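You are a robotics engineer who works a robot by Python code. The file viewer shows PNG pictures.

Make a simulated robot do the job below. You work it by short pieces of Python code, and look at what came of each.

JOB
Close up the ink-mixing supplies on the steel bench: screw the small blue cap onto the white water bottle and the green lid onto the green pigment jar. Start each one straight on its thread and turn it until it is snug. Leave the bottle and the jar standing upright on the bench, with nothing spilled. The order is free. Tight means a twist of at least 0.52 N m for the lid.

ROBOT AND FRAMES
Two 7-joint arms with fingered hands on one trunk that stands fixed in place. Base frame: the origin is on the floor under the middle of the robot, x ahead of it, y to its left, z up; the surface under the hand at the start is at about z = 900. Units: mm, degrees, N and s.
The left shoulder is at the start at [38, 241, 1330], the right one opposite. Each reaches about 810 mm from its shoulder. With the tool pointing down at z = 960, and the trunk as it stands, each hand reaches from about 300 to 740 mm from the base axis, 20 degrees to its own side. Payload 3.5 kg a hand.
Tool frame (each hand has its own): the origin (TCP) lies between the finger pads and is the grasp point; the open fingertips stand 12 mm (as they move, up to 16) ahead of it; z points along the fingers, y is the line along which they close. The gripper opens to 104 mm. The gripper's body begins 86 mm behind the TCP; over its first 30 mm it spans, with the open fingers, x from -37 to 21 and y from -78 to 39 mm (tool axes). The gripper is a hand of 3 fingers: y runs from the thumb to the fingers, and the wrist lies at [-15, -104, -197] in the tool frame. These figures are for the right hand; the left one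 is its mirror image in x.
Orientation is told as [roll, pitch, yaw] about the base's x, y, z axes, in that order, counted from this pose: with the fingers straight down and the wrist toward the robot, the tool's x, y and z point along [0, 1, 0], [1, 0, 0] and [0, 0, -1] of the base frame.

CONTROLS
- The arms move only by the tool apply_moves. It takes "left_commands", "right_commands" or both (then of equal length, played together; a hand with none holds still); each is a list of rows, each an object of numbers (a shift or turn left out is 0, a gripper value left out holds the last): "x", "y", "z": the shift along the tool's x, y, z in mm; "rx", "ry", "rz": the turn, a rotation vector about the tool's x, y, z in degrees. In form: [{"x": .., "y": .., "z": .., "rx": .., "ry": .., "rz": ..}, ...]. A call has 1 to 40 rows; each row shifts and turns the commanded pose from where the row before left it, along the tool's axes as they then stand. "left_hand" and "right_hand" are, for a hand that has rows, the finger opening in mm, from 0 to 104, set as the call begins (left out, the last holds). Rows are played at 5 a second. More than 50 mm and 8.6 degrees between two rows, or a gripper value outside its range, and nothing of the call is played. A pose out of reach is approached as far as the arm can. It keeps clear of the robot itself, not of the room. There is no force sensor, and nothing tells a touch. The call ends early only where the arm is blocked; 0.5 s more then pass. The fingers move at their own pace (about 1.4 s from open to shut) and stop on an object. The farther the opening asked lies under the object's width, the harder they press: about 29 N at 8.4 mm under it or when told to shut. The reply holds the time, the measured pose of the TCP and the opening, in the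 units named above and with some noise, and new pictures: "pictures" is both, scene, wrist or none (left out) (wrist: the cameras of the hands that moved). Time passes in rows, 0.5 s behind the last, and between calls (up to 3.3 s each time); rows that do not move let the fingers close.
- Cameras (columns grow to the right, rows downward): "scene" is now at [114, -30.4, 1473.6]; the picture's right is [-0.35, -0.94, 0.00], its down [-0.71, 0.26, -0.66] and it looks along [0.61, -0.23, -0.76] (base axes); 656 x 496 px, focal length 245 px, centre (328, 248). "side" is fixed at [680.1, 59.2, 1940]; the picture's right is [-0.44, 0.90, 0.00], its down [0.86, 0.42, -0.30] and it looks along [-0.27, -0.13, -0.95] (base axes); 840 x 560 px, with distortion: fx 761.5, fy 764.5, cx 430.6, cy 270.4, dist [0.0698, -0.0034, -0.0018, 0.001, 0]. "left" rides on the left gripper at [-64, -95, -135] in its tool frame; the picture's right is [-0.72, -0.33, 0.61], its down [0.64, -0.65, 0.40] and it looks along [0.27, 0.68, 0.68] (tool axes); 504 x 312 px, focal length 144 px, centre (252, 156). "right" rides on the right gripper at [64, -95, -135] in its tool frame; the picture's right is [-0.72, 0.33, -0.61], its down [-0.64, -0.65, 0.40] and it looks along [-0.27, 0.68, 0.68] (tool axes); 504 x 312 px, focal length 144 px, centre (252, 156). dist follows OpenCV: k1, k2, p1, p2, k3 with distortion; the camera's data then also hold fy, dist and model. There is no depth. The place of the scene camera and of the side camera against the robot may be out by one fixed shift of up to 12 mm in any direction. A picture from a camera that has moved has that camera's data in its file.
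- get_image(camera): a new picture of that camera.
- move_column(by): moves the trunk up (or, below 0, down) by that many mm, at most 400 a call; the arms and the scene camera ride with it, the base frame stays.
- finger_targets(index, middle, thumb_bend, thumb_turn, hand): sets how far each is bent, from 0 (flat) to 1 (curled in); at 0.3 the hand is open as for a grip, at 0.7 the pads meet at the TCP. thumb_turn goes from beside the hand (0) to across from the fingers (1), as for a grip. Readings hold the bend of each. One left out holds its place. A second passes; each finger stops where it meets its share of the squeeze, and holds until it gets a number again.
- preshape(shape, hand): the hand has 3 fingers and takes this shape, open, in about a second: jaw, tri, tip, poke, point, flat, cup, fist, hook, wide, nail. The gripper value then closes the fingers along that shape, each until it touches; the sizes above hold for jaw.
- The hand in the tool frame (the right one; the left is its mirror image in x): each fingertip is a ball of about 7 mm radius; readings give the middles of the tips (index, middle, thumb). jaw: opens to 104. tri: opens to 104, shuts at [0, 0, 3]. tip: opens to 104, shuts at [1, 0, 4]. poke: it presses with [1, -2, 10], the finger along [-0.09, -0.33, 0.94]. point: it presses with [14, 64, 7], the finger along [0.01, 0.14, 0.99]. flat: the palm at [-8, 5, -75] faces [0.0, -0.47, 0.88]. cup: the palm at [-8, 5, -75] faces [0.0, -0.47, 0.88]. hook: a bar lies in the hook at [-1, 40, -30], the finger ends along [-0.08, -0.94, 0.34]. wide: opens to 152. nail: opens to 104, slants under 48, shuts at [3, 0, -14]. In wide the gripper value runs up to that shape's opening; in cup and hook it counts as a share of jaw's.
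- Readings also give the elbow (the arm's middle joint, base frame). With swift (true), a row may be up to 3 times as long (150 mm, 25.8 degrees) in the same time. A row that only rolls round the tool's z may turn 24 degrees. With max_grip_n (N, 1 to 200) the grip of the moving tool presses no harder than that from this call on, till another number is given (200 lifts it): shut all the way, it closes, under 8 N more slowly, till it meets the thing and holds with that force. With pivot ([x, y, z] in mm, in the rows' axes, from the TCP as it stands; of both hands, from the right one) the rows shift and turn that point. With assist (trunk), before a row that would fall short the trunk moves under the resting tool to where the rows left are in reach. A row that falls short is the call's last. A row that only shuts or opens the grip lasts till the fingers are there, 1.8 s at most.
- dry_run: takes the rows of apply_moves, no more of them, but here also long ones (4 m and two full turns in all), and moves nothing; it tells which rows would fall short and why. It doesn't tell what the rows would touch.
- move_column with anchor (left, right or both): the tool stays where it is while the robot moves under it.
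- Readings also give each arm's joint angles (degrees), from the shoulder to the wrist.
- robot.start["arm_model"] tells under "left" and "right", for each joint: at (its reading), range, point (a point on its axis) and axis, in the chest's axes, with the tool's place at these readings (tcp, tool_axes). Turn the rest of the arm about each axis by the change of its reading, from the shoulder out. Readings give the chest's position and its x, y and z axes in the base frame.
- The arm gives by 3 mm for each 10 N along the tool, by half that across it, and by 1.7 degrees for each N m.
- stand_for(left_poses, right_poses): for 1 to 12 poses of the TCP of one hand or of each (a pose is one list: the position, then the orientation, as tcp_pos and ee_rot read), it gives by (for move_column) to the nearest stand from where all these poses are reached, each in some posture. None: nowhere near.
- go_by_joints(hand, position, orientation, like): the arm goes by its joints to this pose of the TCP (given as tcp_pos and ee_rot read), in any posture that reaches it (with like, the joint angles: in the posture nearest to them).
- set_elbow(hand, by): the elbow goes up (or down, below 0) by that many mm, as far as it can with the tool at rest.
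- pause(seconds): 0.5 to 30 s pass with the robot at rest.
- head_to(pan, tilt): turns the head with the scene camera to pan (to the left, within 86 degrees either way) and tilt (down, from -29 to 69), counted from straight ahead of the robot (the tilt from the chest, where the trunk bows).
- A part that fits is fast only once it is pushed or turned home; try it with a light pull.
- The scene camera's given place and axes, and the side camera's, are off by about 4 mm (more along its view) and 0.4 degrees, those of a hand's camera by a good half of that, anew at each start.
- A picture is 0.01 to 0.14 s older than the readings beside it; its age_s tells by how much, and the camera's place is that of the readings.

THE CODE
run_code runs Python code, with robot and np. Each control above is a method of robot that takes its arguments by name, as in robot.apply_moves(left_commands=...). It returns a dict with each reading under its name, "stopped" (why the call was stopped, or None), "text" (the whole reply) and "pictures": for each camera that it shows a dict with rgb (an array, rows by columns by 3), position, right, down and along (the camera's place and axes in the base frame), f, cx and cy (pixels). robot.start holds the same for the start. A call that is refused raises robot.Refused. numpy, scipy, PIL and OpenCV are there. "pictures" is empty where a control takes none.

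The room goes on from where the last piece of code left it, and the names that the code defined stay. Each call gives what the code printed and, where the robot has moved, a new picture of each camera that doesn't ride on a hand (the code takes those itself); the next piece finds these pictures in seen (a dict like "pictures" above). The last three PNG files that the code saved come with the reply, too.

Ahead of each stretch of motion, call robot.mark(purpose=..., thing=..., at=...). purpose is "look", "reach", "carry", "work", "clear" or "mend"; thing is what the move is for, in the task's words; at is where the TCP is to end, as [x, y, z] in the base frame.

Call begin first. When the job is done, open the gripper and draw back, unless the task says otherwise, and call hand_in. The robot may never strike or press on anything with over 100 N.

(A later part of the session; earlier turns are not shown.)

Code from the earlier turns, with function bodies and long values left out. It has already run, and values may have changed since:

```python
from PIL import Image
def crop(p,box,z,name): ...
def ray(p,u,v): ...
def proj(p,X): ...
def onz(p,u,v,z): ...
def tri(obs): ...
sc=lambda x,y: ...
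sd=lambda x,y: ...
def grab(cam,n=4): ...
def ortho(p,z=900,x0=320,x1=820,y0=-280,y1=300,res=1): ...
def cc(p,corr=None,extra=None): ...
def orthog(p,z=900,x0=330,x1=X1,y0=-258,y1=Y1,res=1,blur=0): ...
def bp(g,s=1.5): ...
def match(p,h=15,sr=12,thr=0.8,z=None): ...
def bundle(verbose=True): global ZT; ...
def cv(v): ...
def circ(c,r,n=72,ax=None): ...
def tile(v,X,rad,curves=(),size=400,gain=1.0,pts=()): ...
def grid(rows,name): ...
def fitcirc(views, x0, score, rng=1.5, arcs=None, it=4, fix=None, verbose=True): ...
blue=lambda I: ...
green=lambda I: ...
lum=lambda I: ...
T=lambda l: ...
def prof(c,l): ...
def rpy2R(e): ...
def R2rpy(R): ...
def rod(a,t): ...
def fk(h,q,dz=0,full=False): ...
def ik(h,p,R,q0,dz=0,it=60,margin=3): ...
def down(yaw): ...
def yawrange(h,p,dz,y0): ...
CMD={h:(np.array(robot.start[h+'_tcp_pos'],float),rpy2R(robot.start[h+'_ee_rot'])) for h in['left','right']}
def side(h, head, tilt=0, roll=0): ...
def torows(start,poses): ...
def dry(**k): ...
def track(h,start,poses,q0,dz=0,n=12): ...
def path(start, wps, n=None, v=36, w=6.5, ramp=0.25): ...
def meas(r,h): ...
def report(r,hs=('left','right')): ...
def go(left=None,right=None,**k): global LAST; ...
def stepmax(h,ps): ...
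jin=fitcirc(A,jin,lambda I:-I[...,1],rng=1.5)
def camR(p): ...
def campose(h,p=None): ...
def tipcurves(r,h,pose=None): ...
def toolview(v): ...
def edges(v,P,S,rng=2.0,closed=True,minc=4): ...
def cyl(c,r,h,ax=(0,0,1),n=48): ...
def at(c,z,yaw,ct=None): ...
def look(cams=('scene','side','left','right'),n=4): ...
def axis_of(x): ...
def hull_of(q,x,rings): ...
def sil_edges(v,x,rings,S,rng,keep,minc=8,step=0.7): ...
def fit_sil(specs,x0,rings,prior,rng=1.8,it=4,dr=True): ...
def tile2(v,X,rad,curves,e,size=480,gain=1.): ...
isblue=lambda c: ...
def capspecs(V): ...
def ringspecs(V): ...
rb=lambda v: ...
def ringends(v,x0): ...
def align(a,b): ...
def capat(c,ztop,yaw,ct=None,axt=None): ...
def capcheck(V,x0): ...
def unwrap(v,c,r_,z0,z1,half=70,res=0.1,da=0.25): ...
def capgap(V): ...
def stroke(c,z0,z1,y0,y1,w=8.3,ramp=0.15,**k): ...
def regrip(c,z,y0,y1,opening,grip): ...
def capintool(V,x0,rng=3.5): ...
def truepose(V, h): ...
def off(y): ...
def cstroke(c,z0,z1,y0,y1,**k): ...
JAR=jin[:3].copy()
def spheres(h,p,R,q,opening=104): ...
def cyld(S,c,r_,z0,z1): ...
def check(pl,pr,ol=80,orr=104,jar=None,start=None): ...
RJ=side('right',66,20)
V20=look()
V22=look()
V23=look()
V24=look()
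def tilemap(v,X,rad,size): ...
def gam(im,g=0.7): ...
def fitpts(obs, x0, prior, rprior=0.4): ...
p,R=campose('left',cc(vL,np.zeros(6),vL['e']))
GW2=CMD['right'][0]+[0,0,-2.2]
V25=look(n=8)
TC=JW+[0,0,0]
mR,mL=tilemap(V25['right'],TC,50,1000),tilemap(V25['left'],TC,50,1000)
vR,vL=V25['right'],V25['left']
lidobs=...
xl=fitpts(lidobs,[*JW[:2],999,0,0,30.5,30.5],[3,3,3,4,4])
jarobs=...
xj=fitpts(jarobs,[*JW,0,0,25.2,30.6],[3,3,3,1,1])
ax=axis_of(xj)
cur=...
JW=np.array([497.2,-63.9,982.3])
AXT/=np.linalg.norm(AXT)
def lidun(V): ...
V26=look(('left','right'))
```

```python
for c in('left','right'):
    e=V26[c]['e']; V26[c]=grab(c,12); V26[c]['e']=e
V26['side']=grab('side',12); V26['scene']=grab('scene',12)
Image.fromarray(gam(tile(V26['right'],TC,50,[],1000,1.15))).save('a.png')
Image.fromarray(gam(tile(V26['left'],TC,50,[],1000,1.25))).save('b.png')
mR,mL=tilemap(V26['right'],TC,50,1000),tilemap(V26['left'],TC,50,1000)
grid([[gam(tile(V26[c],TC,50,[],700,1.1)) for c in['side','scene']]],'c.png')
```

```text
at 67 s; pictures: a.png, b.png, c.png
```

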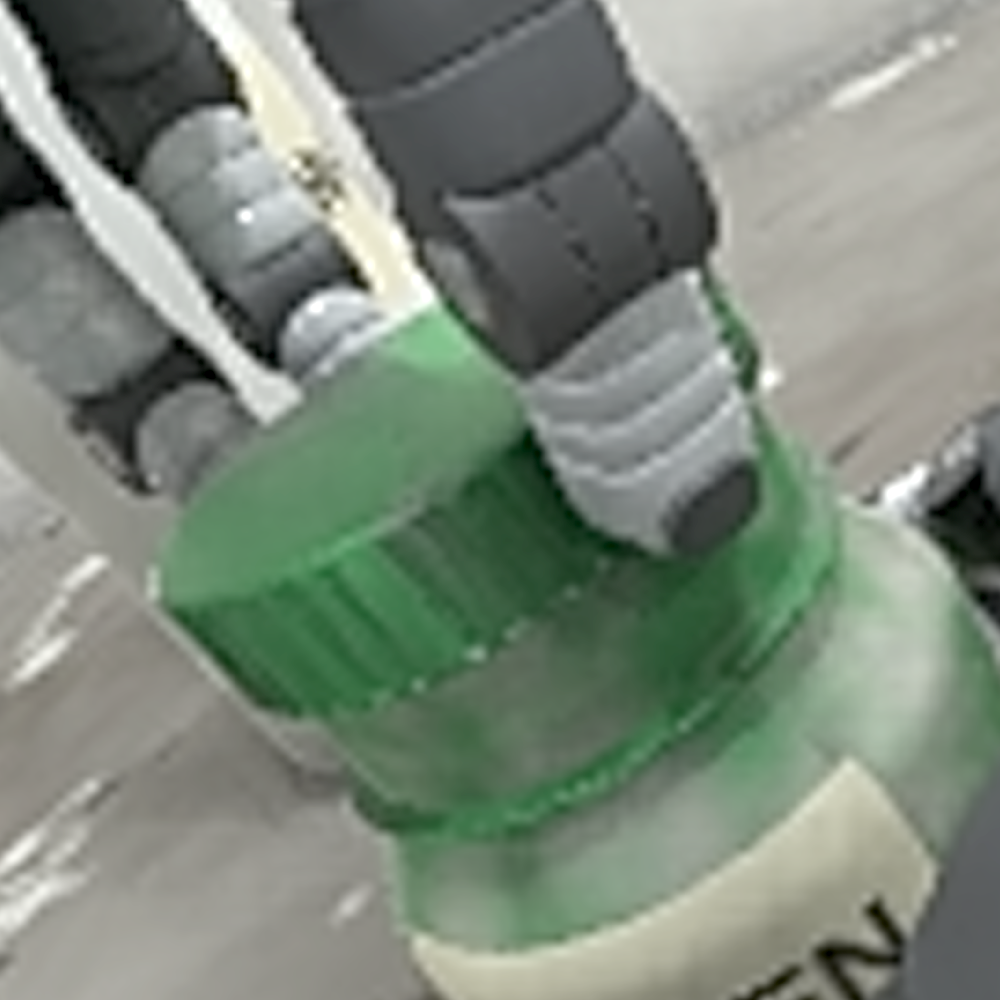

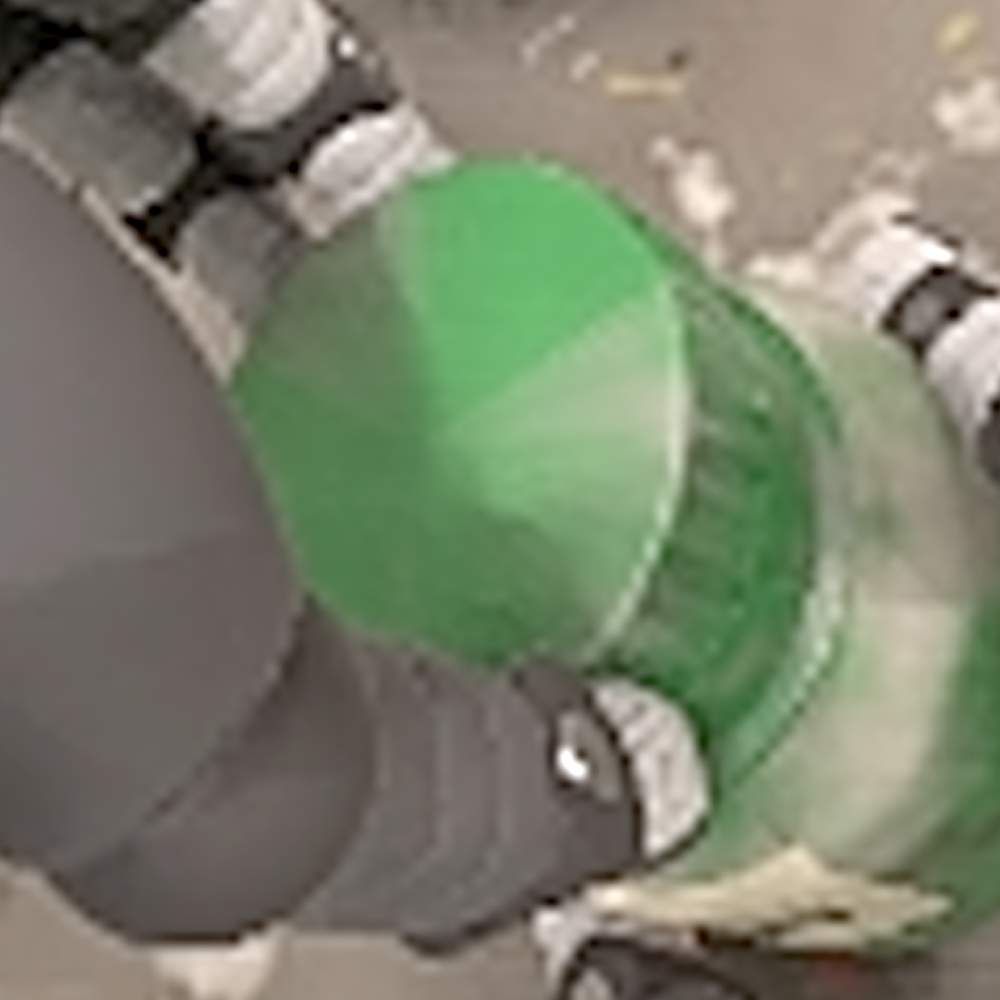

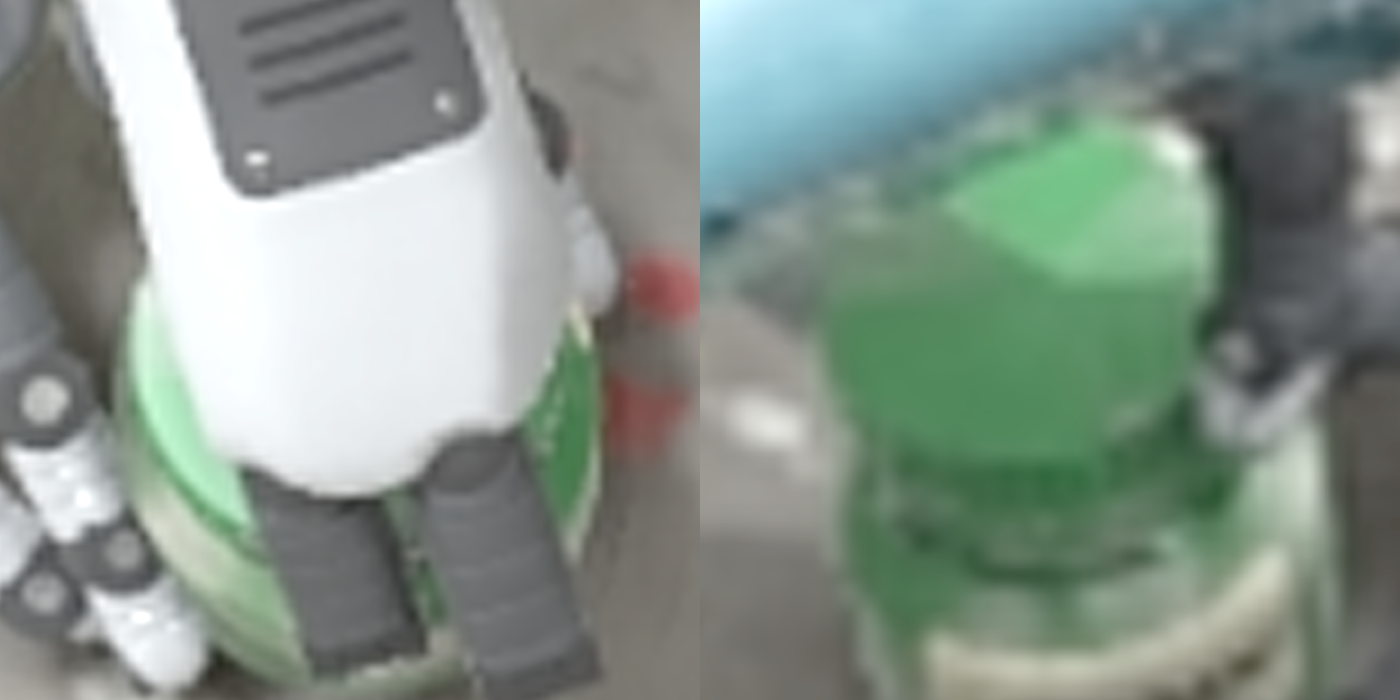

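```python
vR,vL=V26['right'],V26['left']
lidobs=[(vR,mR([(160,575),(185,518),(235,458),(300,405),(370,348),(435,305),(175,603),(250,597),(330,560),(400,518),(470,468),(525,428),(705,268)]),0,0),
        (vR,mR([(270,708),(320,714),(400,692),(475,658),(550,612),(610,568),(762,365)]),-14,1),
        (vL,mL([(230,385),(270,312),(330,240),(405,185),(505,156),(580,178),(640,232),(680,320),(690,410),(678,505),(645,590),(605,650)]),0,0)]
xl=fitpts(lidobs,[*JW[:2],996,0,0,30.5,30.5],[3,3,3,4,4])
jarobs=[(vR,mR([(352,800),(395,834),(480,835),(580,798),(690,730),(780,640),(836,545)]),-16,1),
        (vL,mL([(770,312),(822,385),(850,480),(846,580),(820,662),(772,738),(715,792)]),-16,1)]
xj=fitpts(jarobs,[*JW,0,0,25.2,30.6],[3,3,1,.5,.5])
# jar rim and ring while the mouth was free, in the right hand's tool frame
def rimfit(v,x0):
    return fitcirc([v],x0,lambda I:-I[...,1],rng=1.2)
for n,V,x0 in(('V20',V20,jin),('V22',V22,jin),('V23',V23,jin+[-3,3,13,0])):
    print(n); x=fitcirc([V['right'],V['side'],V['scene']],x0,lambda I:-I[...,1],rng=1.5)
    p,R=campose('right',cc(V['right'],np.zeros(6),V['right']['e'])); print('  in tool',(R.T@(x[:3]-p)).round(2))
for n,V in(('24',V24),('25',V25),('26',V26)):
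    p,R=campose('right',cc(V['right'],np.zeros(6),V['right']['e'])); pj,Rj=campose('right',cc(V22['right'],np.zeros(6),V22['right']['e']))
    print(n,(p+R@Rj.T@(JAR-pj)).round(2))
ax=axis_of(xj)
cur=cyl(xl[:3],30.4,-14,axis_of(xl),60)+[circ(xj[:3],27.5,60,ax),circ(xj[:3]-16*ax,xj[6],60,ax)]
grid([[gam(tile(V26[c],TC,50,cur,700,1.2)) for c in['left','right']],[gam(tile(V26[c],TC,50,cur,700,1.1)) for c in['side','scene']]],'a.png')
ims=[gam(tile(toolview(V['right']),[35,0,-10],70,[],470,1.1)) for V in(V22,V23,V26)]
grid([ims],'b.png')
```

```text
[497.83 -63.98 996.08   1.01   1.18  30.41  30.34] sd [0.34 0.27 0.23 0.34 0.51 0.18 0.24] rms 0.43
[497.01 -63.94 981.92  -0.1   -0.16  25.2   30.44] sd [0.39 0.29 0.42 0.49 0.47 0.4  0.2 ] rms 0.12
V20
[ 649.78 -199.89  982.65   24.39] [(72, 0.15), (60, 0.31), (72, 0.19)]
  in tool [41.66  0.19 47.84]
V22
[ 650.2  -199.82  982.23   24.42] [(72, 0.3), (64, 0.35), (72, 0.2)]
  in tool [ 50.72   0.76 -18.98]
V23
[ 648.81 -195.59  995.05   24.42] [(72, 0.51), (54, 0.29), (72, 0.25)]
  in tool [ 50.78  -0.12 -16.68]
24 [496.05 -66.01 984.8 ]
25 [496.4  -66.3  983.62]
26 [496.11 -66.2  983.48]
at 67 s; pictures: a.png, b.png
```

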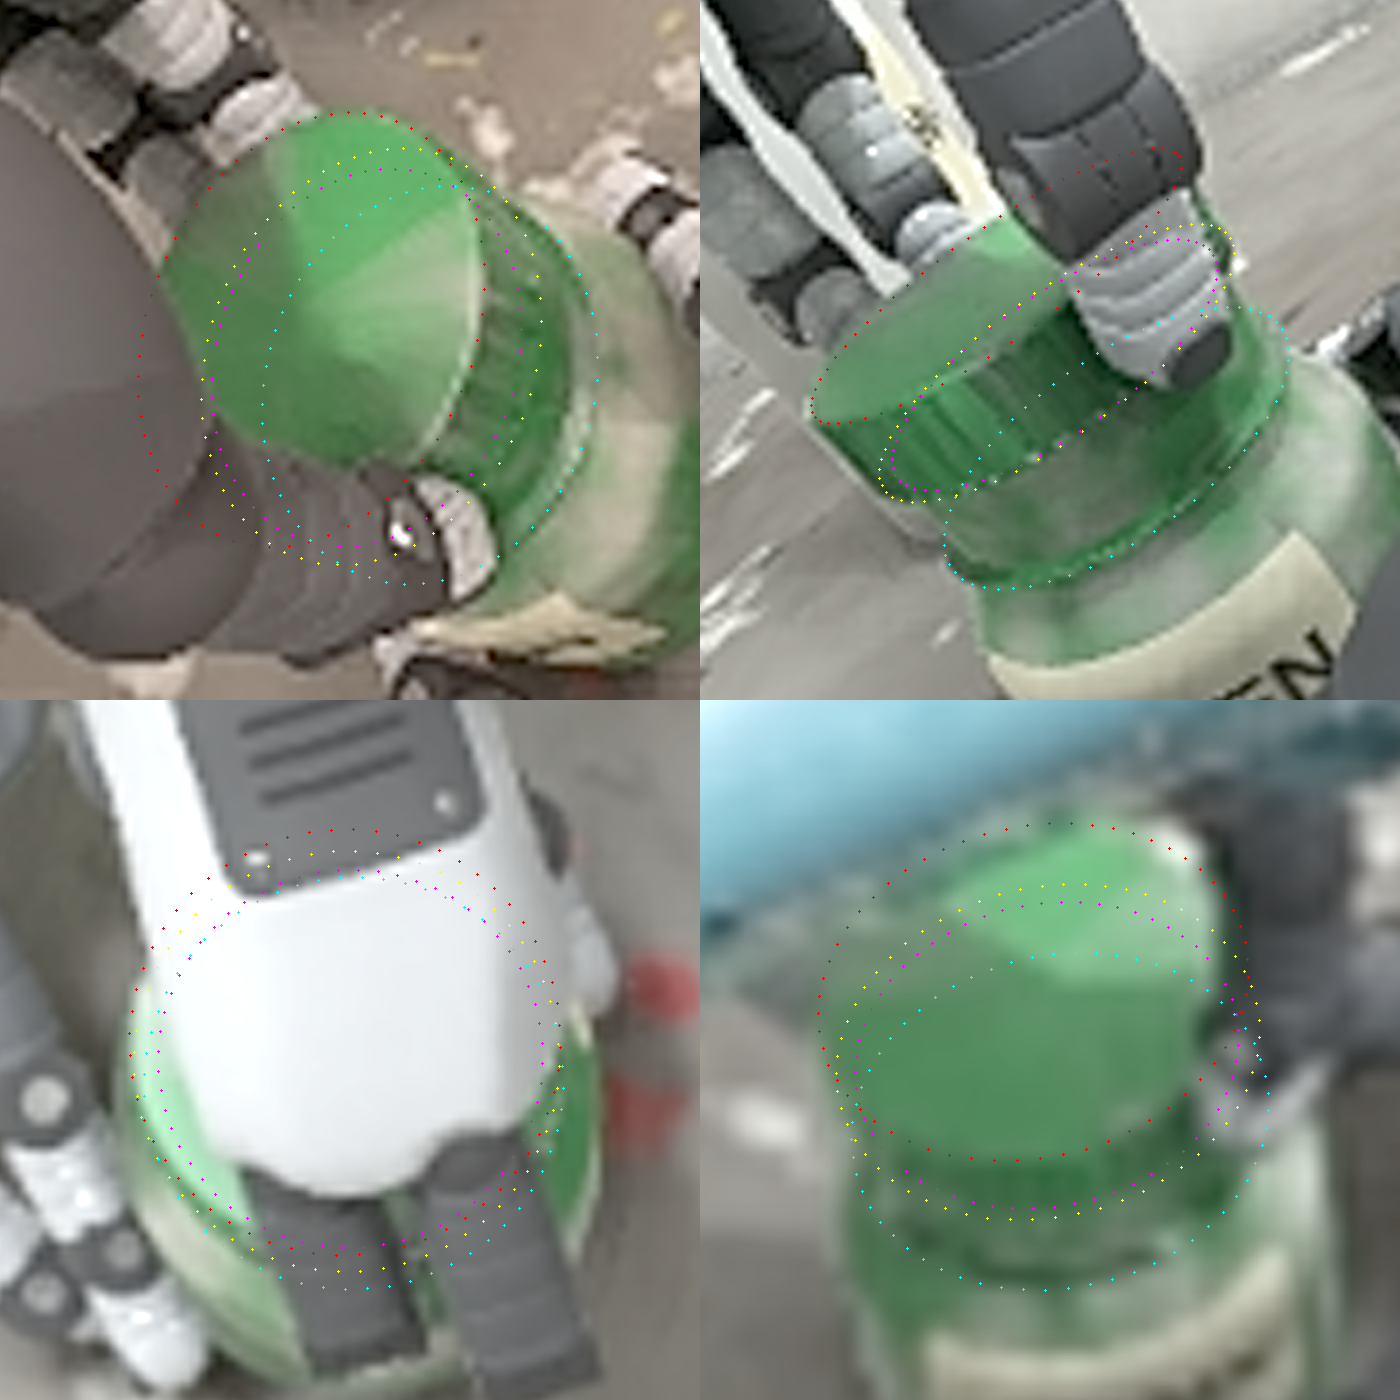

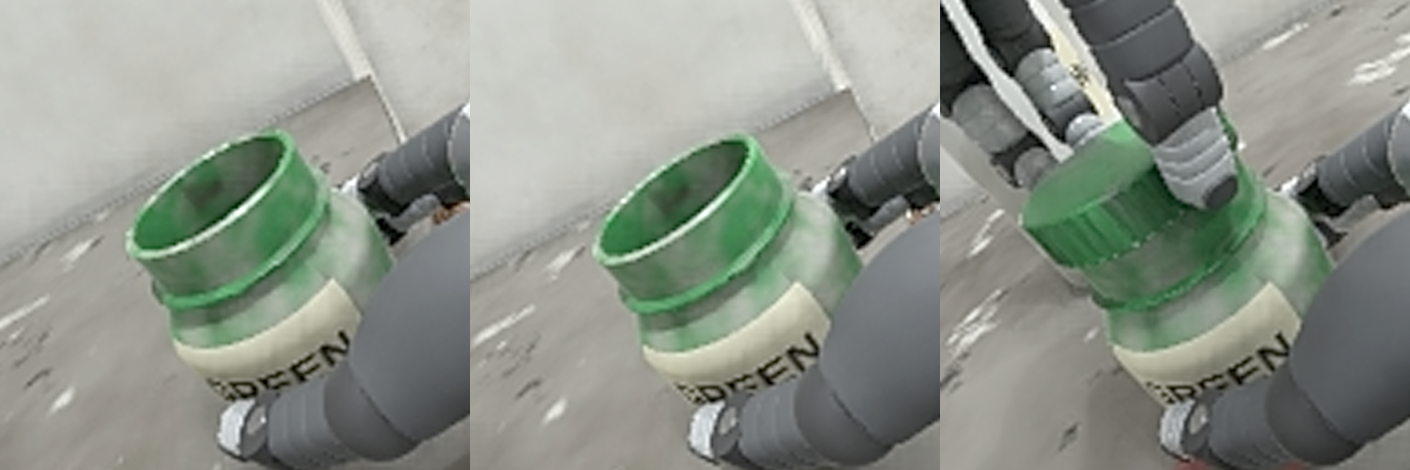

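```python
robot.mark(purpose='mend',thing='centre the green lid, caught on the jar rim',at=capat(JW,989,44)[0].round(1).tolist())
JW2=JW+[-1.4,-0.3,0]
r=go(left=[capat(JW,994.5,44),capat(JW+[-0.7,-0.15,0],995.5,44),capat(JW2,995,44),capat(JW2,993,44),capat(JW2,991,44)])
V27=look(('left','right'),8); print(truepose(V27,'left'),truepose(V27,'right'))
grid([[lidun(V25),lidun(V26),lidun(V27)]],'b.png')
grid([[gam(tile(V27[c],TC,50,[],700,1.2)) for c in['left','right']]],'a.png')
```

```text
t 67.9 stopped None chest [16.6, -1.2, 1332.5]
left [497.2 -61.8 988.6] [1.8, -0.7, 43.9] dp [1.2 0.5 0.4] drot [ 0.14 -0.01 -0.09] open 48.1 
   tips [[-7.2, 32.5, 3.6], [11.6, 31.4, 4.8], [-0.5, -34.7, 3.0]] q [73.0, -17.8, -92.7, 51.3, 39.7, -98.7, 114.2] elbow [299.1, 121.2, 1238.9]
right [496.5 -64.5 928.3] [70.3, -0.1, -24.2] dp [1.  0.7 1.2] drot [ 0.23 -0.21 -0.2 ] open 72.0 
   tips [[5.4, 43.1, 6.6], [-11.1, 39.4, 4.5], [-0.1, -39.6, 3.6]] q [3.6, 12.9, -23.6, 88.7, -144.7, 10.9, -126.1] elbow [70.1, -296.8, 1038.0]
left cam-pose [498.1 -62.5 987.7] [ 1.76 -0.58 43.76] dp [ 2.1 -0.2 -0.5] drot [ 0.02  0.04 -0.23]
right cam-pose [495.1 -66.2 928.3] [ 70.28  -0.02 -24.17] dp [-0.4 -1.   1.2] drot [ 0.25 -0.13 -0.17]
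(array([495.9, -61.7, 988.5]), array([ 1.78, -0.56, 43.8 ]), 39) (array([496.2, -65.4, 928.7]), array([ 70.32,  -0.09, -24.22]), 31)
at 68 s; pictures: scene, side, b.png, a.png
```

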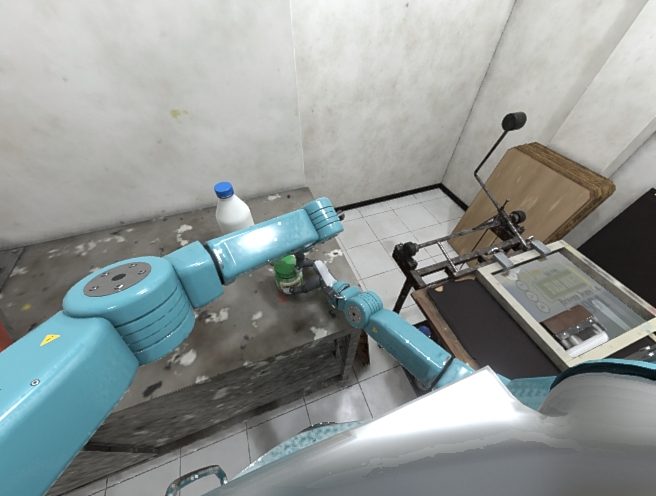

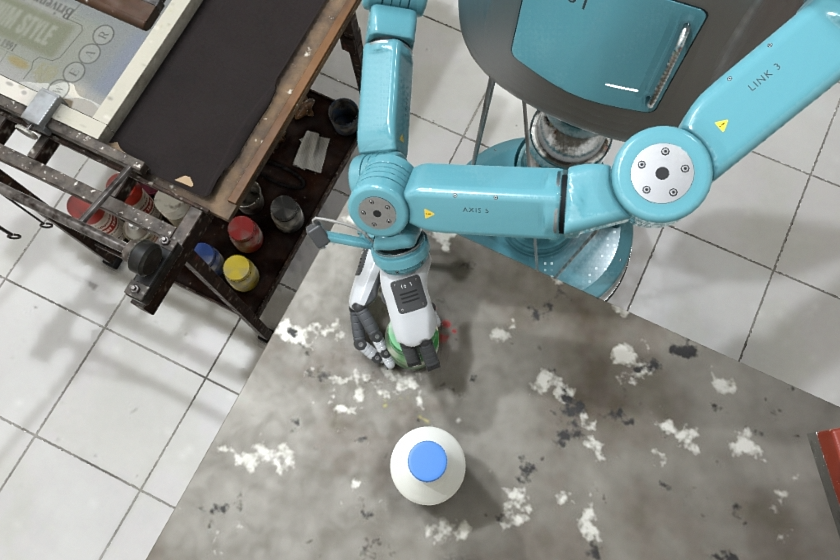

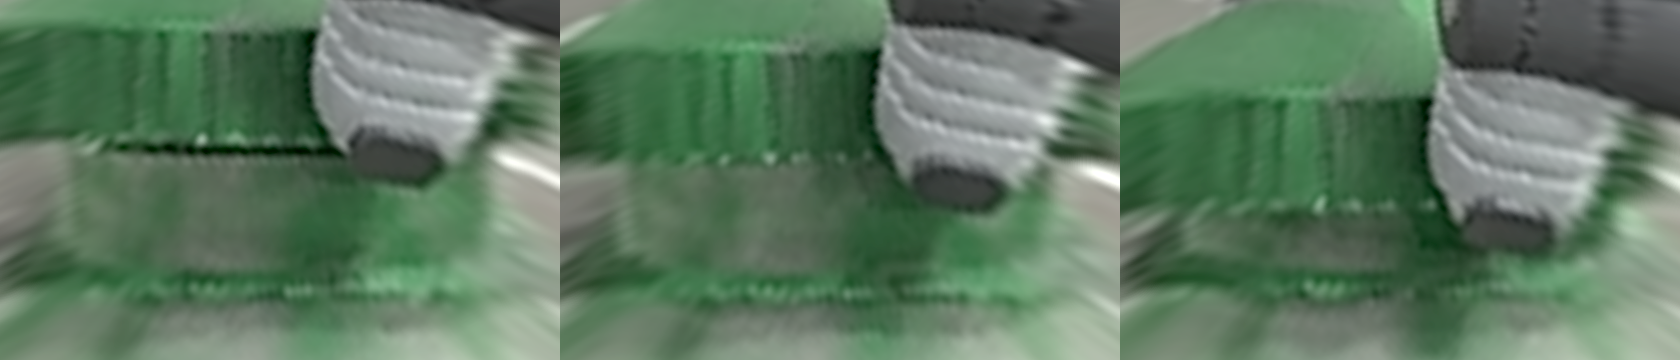

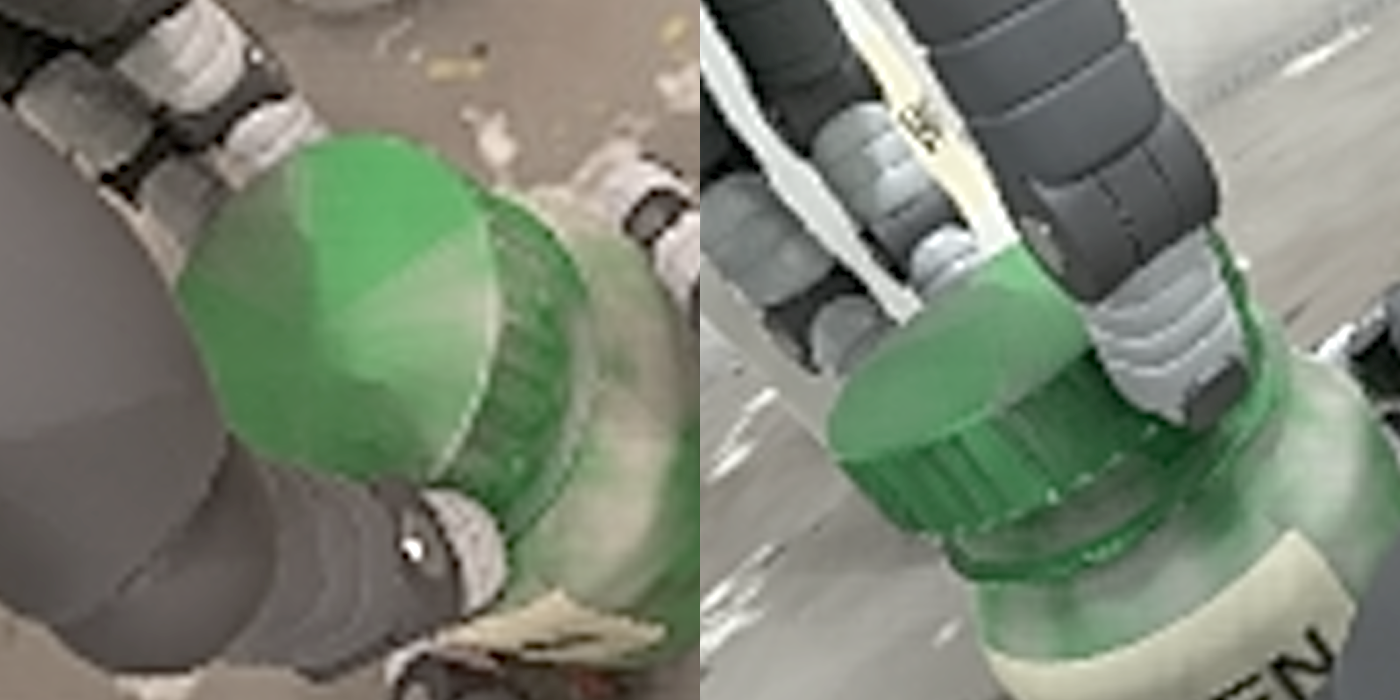

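```python
robot.mark(purpose='carry',thing='green lid onto the green pigment jar',at=capat(JW2,986,44)[0].round(1).tolist())
r=go(left=[capat(JW2,988.5,44),capat(JW2,986,44)])
V28=look(('left','right'),8); print(truepose(V28,'left'),truepose(V28,'right'))
grid([[lidun(V27),lidun(V28)]],'b.png')
grid([[gam(tile(V28[c],TC,50,[],700,1.2)) for c in['left','right']]],'a.png')
pl=stroke(JW2,986,984.6,44,-106); print(stepmax('left',pl))
check(pl[::3],[CMD['right']],55,70,jar=JW2); dry(left=pl);
```

```text
t 68.5 stopped None chest [16.3, -1.1, 1332.6]
left [497.7 -62.8 986.5] [1.6, -0.6, 43.8] dp [ 1.7 -0.5  3.3] drot [-0.08 -0.08 -0.19] open 48.1 
   tips [[-7.2, 32.5, 3.6], [11.6, 31.4, 4.8], [-0.5, -34.7, 3.0]] q [72.7, -18.1, -92.9, 50.6, 39.4, -98.2, 114.2] elbow [300.2, 120.2, 1234.8]
right [496.4 -64.4 928.2] [70.3, -0.1, -24.2] dp [0.9 0.8 1.1] drot [ 0.23 -0.21 -0.2 ] open 72.0 
   tips [[5.4, 43.1, 6.6], [-11.1, 39.4, 4.5], [-0.1, -39.6, 3.6]] q [3.6, 12.9, -23.6, 88.6, -144.7, 10.8, -126.1] elbow [70.1, -296.8, 1038.0]
left cam-pose [498.6 -62.8 985.4] [ 1.62 -0.71 43.71] dp [ 2.7 -0.5  2.2] drot [ 0.01 -0.15 -0.28]
right cam-pose [495.  -66.1 928.2] [ 70.28  -0.03 -24.18] dp [-0.4 -0.9  1.1] drot [ 0.24 -0.14 -0.18]
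(array([496.5, -62.6, 985.4]), array([ 1.7 , -0.6 , 43.77]), 39) (array([496.2, -65.4, 928.6]), array([ 70.31,  -0.11, -24.22]), 31)
(22, np.float64(0.3), np.float64(8.0))
0 LR 26 L(bottle,jar,bench) (69, -10, 73) R (101, -2, 9) ik [0, 0] [496. -62. 983.] [495. -65. 927.]
1 LR 25 L(bottle,jar,bench) (69, -10, 73) R (101, -2, 9) ik [0, 0] [497. -62. 983.] [495. -65. 927.]
2 LR 28 L(bottle,jar,bench) (70, -10, 73) R (101, -2, 9) ik [0, 0] [497. -63. 983.] [495. -65. 927.]
3 LR 25 L(bottle,jar,bench) (84, -10, 73) R (101, -2, 9) ik [0, 0] [498. -64. 983.] [495. -65. 927.]
4 LR 22 L(bottle,jar,bench) (95, -10, 73) R (101, -2, 9) ik [0, 0] [498. -64. 982.] [495. -65. 927.]
5 LR 21 L(bottle,jar,bench) (88, -10, 72) R (101, -2, 9) ik [0, 0] [497. -65. 982.] [495. -65. 927.]
6 LR 20 L(bottle,jar,bench) (58, -10, 72) R (101, -2, 9) ik [0, 0] [497. -66. 982.] [495. -65. 927.]
7 LR 22 L(bottle,jar,bench) (39, -10, 72) R (101, -2, 9) ik [0, 0] [497. -66. 982.] [495. -65. 927.]
every row is in reach
left fingertips at the last pose, as now bent (base frame): [[483.0, -95.0, 978.0], [501.0, -100.0, 979.0], [507.0, -32.0, 979.0]]
at 69 s; pictures: scene, side, b.png, a.png
```

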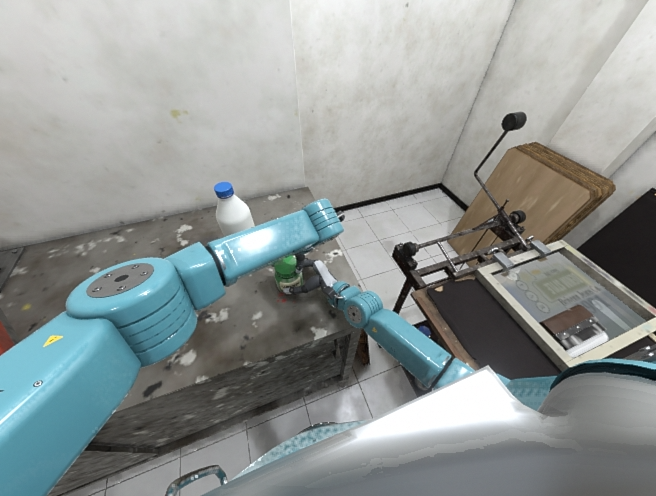

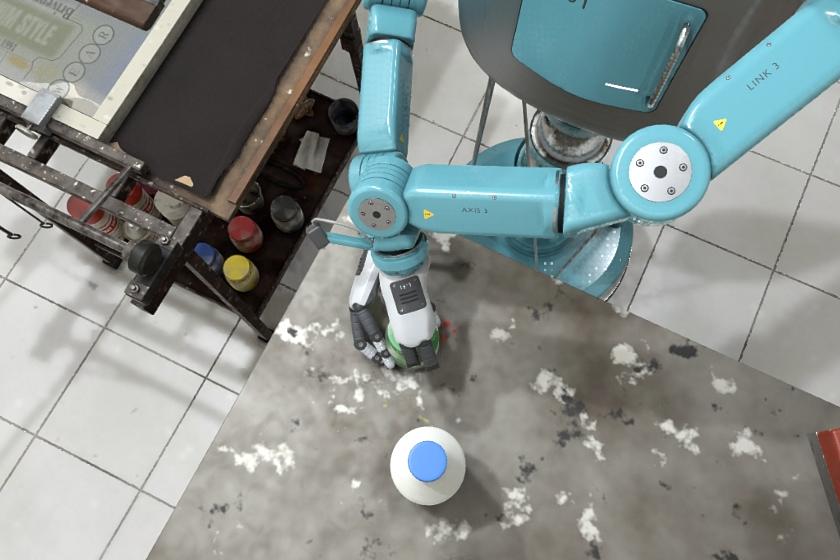

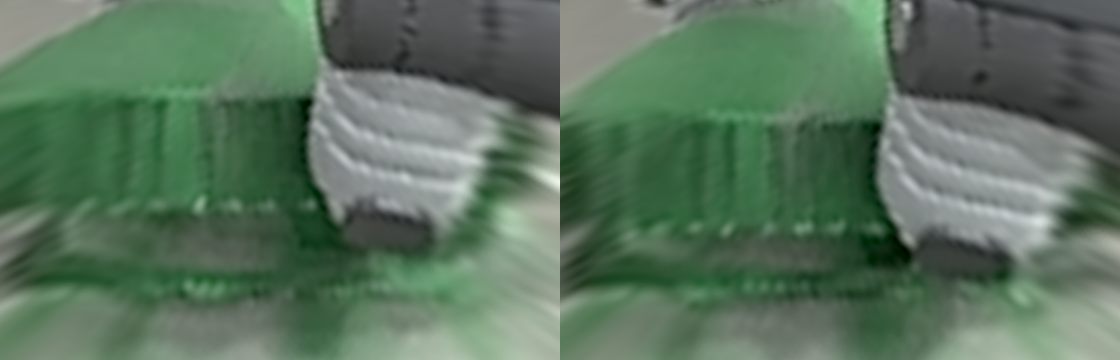

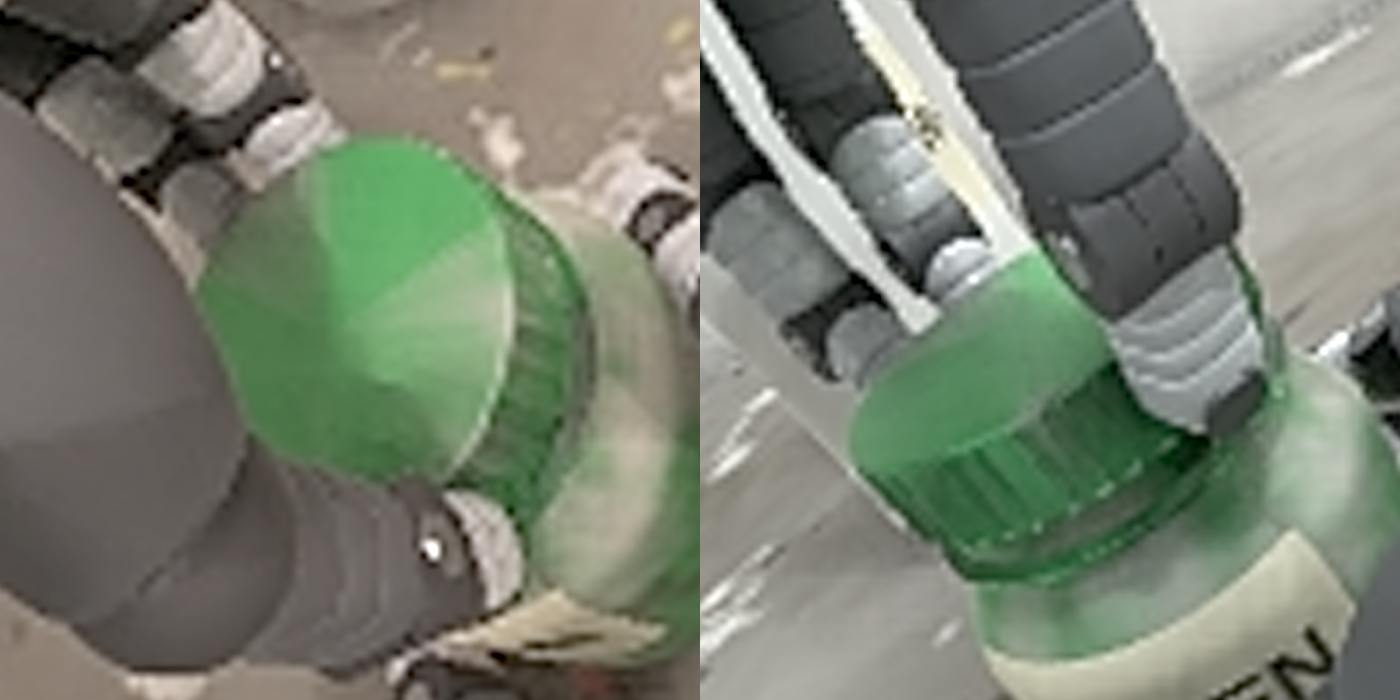

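```python
robot.mark(purpose='work',thing='screw the green lid onto the green pigment jar',at=pl[-1][0].round(1).tolist())
r=go(left=pl)
V29=look(n=6); print(truepose(V29,'left'),truepose(V29,'right'))
grid([[lidun(V28),lidun(V29)]],'b.png')
grid([[gam(tile(V29[c],TC-[0,0,15],65,[],700,1.2)) for c in['left','right']]],'a.png')
```

```text
t 73.2 stopped None chest [15.7, 0.5, 1332.4]
left [498.  -65.1 983.9] [1.6, -0.7, -105.7] dp [1.4 0.8 2.1] drot [-0.07  0.14  0.31] open 48.1 
   tips [[-5.8, 32.2, 4.0], [10.4, 31.9, 4.6], [0.8, -35.1, 2.8]] q [73.3, -1.0, -82.8, 43.1, 106.9, -64.2, -73.0] elbow [322.2, 210.1, 1234.9]
right [496.9 -64.9 928.1] [70.1, 0.2, -24.5] dp [1.4 0.3 1. ] drot [ 0.17  0.14 -0.5 ] open 74.1 
   tips [[5.4, 44.8, 6.9], [-11.4, 39.8, 4.6], [0.4, -38.4, 3.9]] q [3.5, 12.7, -23.1, 88.9, -144.9, 11.4, -126.0] elbow [69.0, -298.8, 1036.9]
left cam-pose [496.9 -66.4 984. ] [   1.58   -0.7  -105.9 ] dp [ 0.3 -0.4  2.2] drot [-0.06  0.15  0.11]
right cam-pose [497.1 -67.6 928.7] [ 70.28   0.18 -24.34] dp [ 1.7 -2.4  1.6] drot [ 0.33  0.05 -0.34]
(array([499.9, -67.7, 983.7]), array([   1.66,   -0.65, -105.59]), 22) (array([496.5, -66.2, 928.4]), array([ 70.27,   0.11, -24.41]), 31)
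at 73 s; pictures: scene, side, b.png, a.png
```

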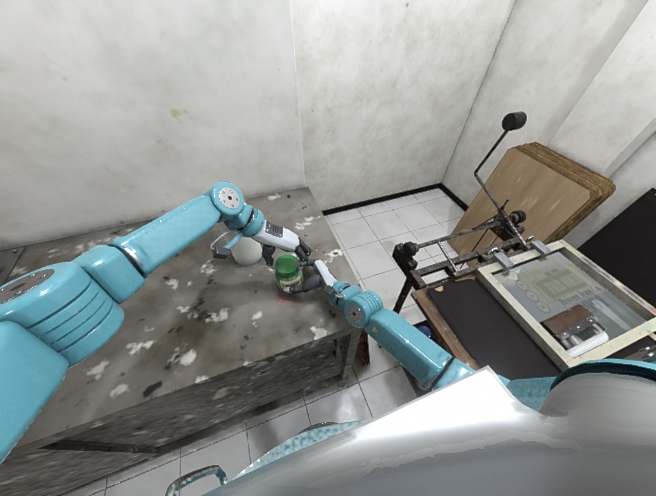

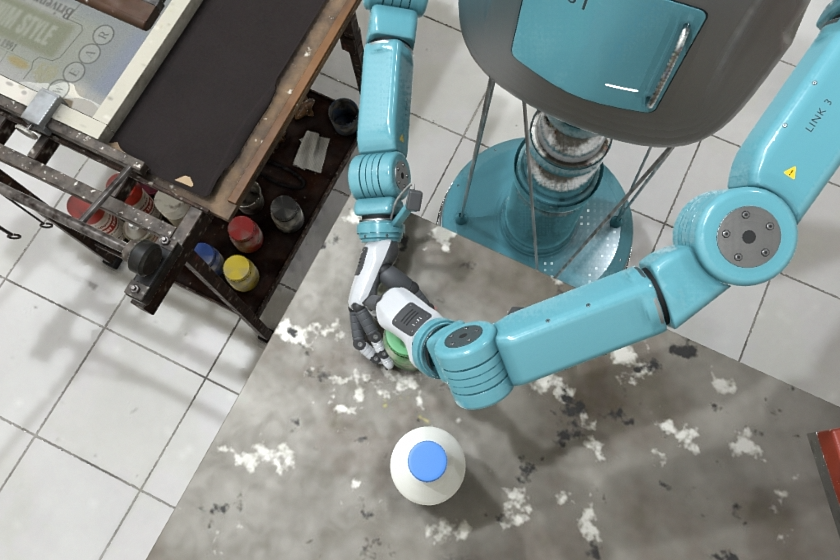

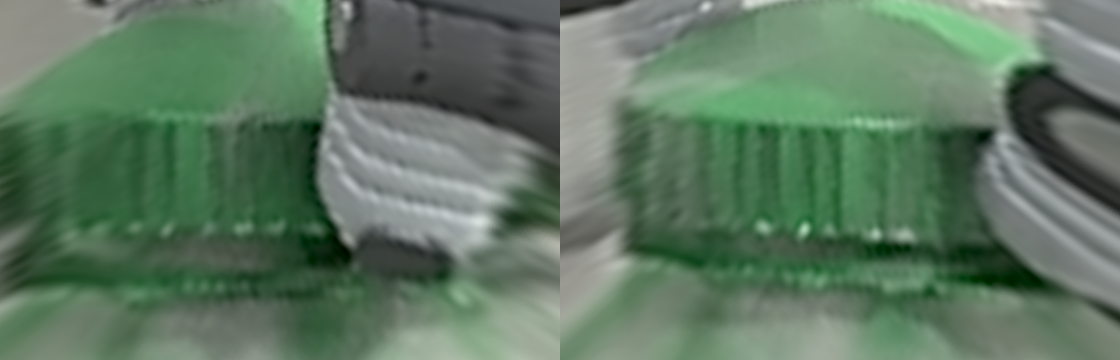

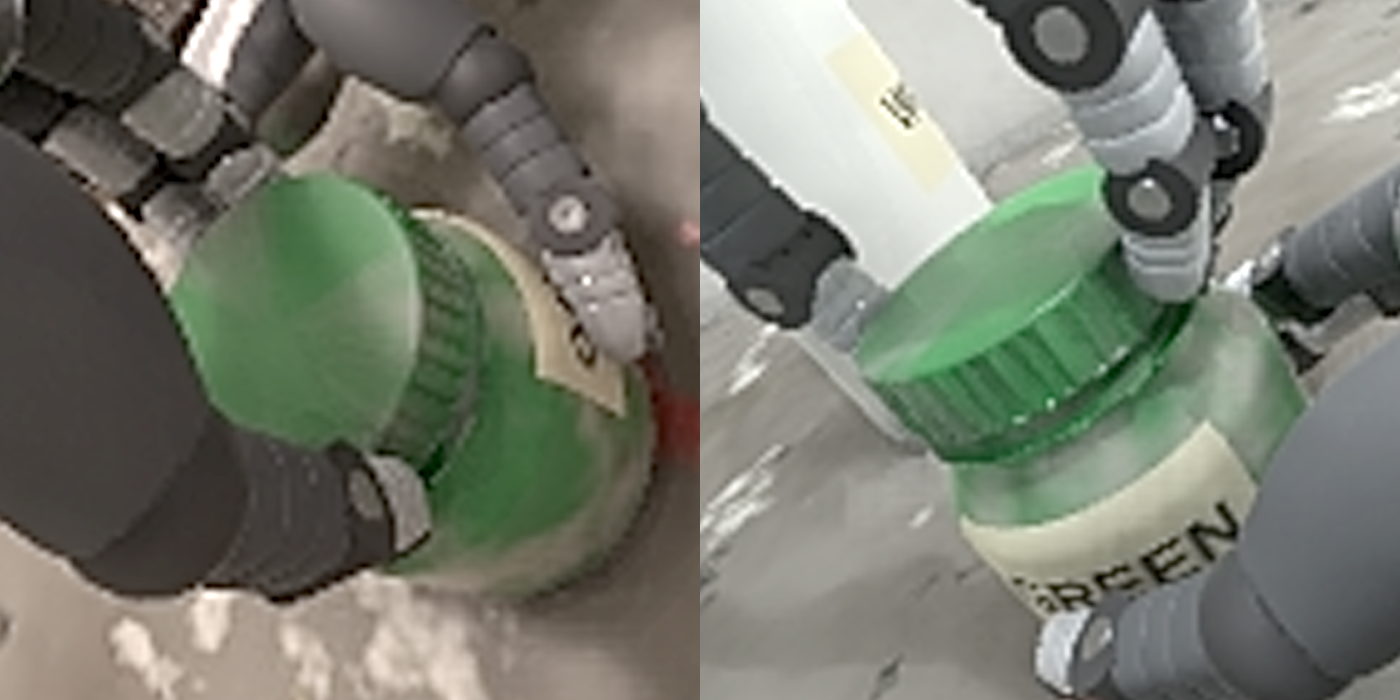

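```python
def off(y): t=(44-y)/150; return np.array([-0.3-3.0*t,0.2+1.6*t,0])
CT=np.array([-3.0,-0.6,-1.8]); AXT=np.array([0,0,-1.]); JT=np.array([496.3,-63.9,0])
pl=cstroke(JT,985.3,985.3,-106,44,w=8.0,ramp=0.12); print(stepmax('left',pl))
robot.mark(purpose='work',thing='screw the green lid onto the green pigment jar (second stroke)',at=capat(JT,984,-106)[0].round(1).tolist())
r=go(left=[CMD['left']]+pl,left_hand=72)
V30=look(n=6); print(truepose(V30,'left'),truepose(V30,'right'),CMD['left'][0])
xl=fitcirc([V30['left'],V30['right'],V30['scene']],[496.3,-63.9,986.3,30.4],lambda I:I[...,1],rng=2,fix=[3])
p,R=campose('left',cc(V30['left'],np.zeros(6),V30['left']['e'])); print('lid in tool',(R.T@(xl[:3]-p)).round(2))
grid([[lidun(V29),lidun(V30)]],'b.png')
grid([[gam(tile(V30[c],TC-[0,0,15],65,cyl(xl[:3],30.4,-14)+prof(xl,[(906,35.5)]),700,1.2)) for c in['left','right']]],'a.png')
```

```text
(22, np.float64(3.1), np.float64(7.7))
t 79.2 stopped None chest [17.3, -1.1, 1332.8]
left [495.7 -60.8 983.7] [0.3, -0.2, 44.1] dp [1.4 0.3 0.2] drot [0.35 0.06 0.1 ] open 72.7 
   tips [[-6.3, 43.1, 4.4], [11.6, 42.9, 3.8], [0.0, -43.6, 3.0]] q [70.5, -16.1, -89.4, 54.1, 35.2, -99.6, 114.7] elbow [300.4, 128.7, 1223.3]
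right [497.1 -64.7 928.2] [70.4, 0.2, -24.1] dp [1.6 0.5 1.1] drot [ 0.45  0.02 -0.1 ] open 74.8 
   tips [[5.4, 44.8, 6.9], [-10.4, 39.3, 4.6], [0.3, -39.7, 4.5]] q [3.6, 12.9, -23.5, 88.7, -144.7, 11.1, -126.0] elbow [67.6, -297.4, 1038.0]
left cam-pose [496.2 -60.1 984.9] [ 0.25 -0.25 44.06] dp [1.8 1.  1.4] drot [ 0.36 -0.    0.06]
right cam-pose [497.2 -66.8 927.5] [ 70.24   0.05 -24.18] dp [ 1.7 -1.6  0.4] drot [ 0.24 -0.05 -0.18]
(array([494.6, -60.5, 983.2]), array([ 0.28, -0.11, 44.2 ]), 37) (array([496.7, -66.1, 928.5]), array([ 70.31,   0.05, -24.3 ]), 30) [494.34762877 -61.12518558 983.5       ]
[498.64 -64.27 986.2   30.4 ] [(54, 0.21), (58, 0.61), (50, 0.55)]
lid in tool [-5.49  0.27 -3.07]
at 79 s; pictures: scene, side, b.png, a.png
```

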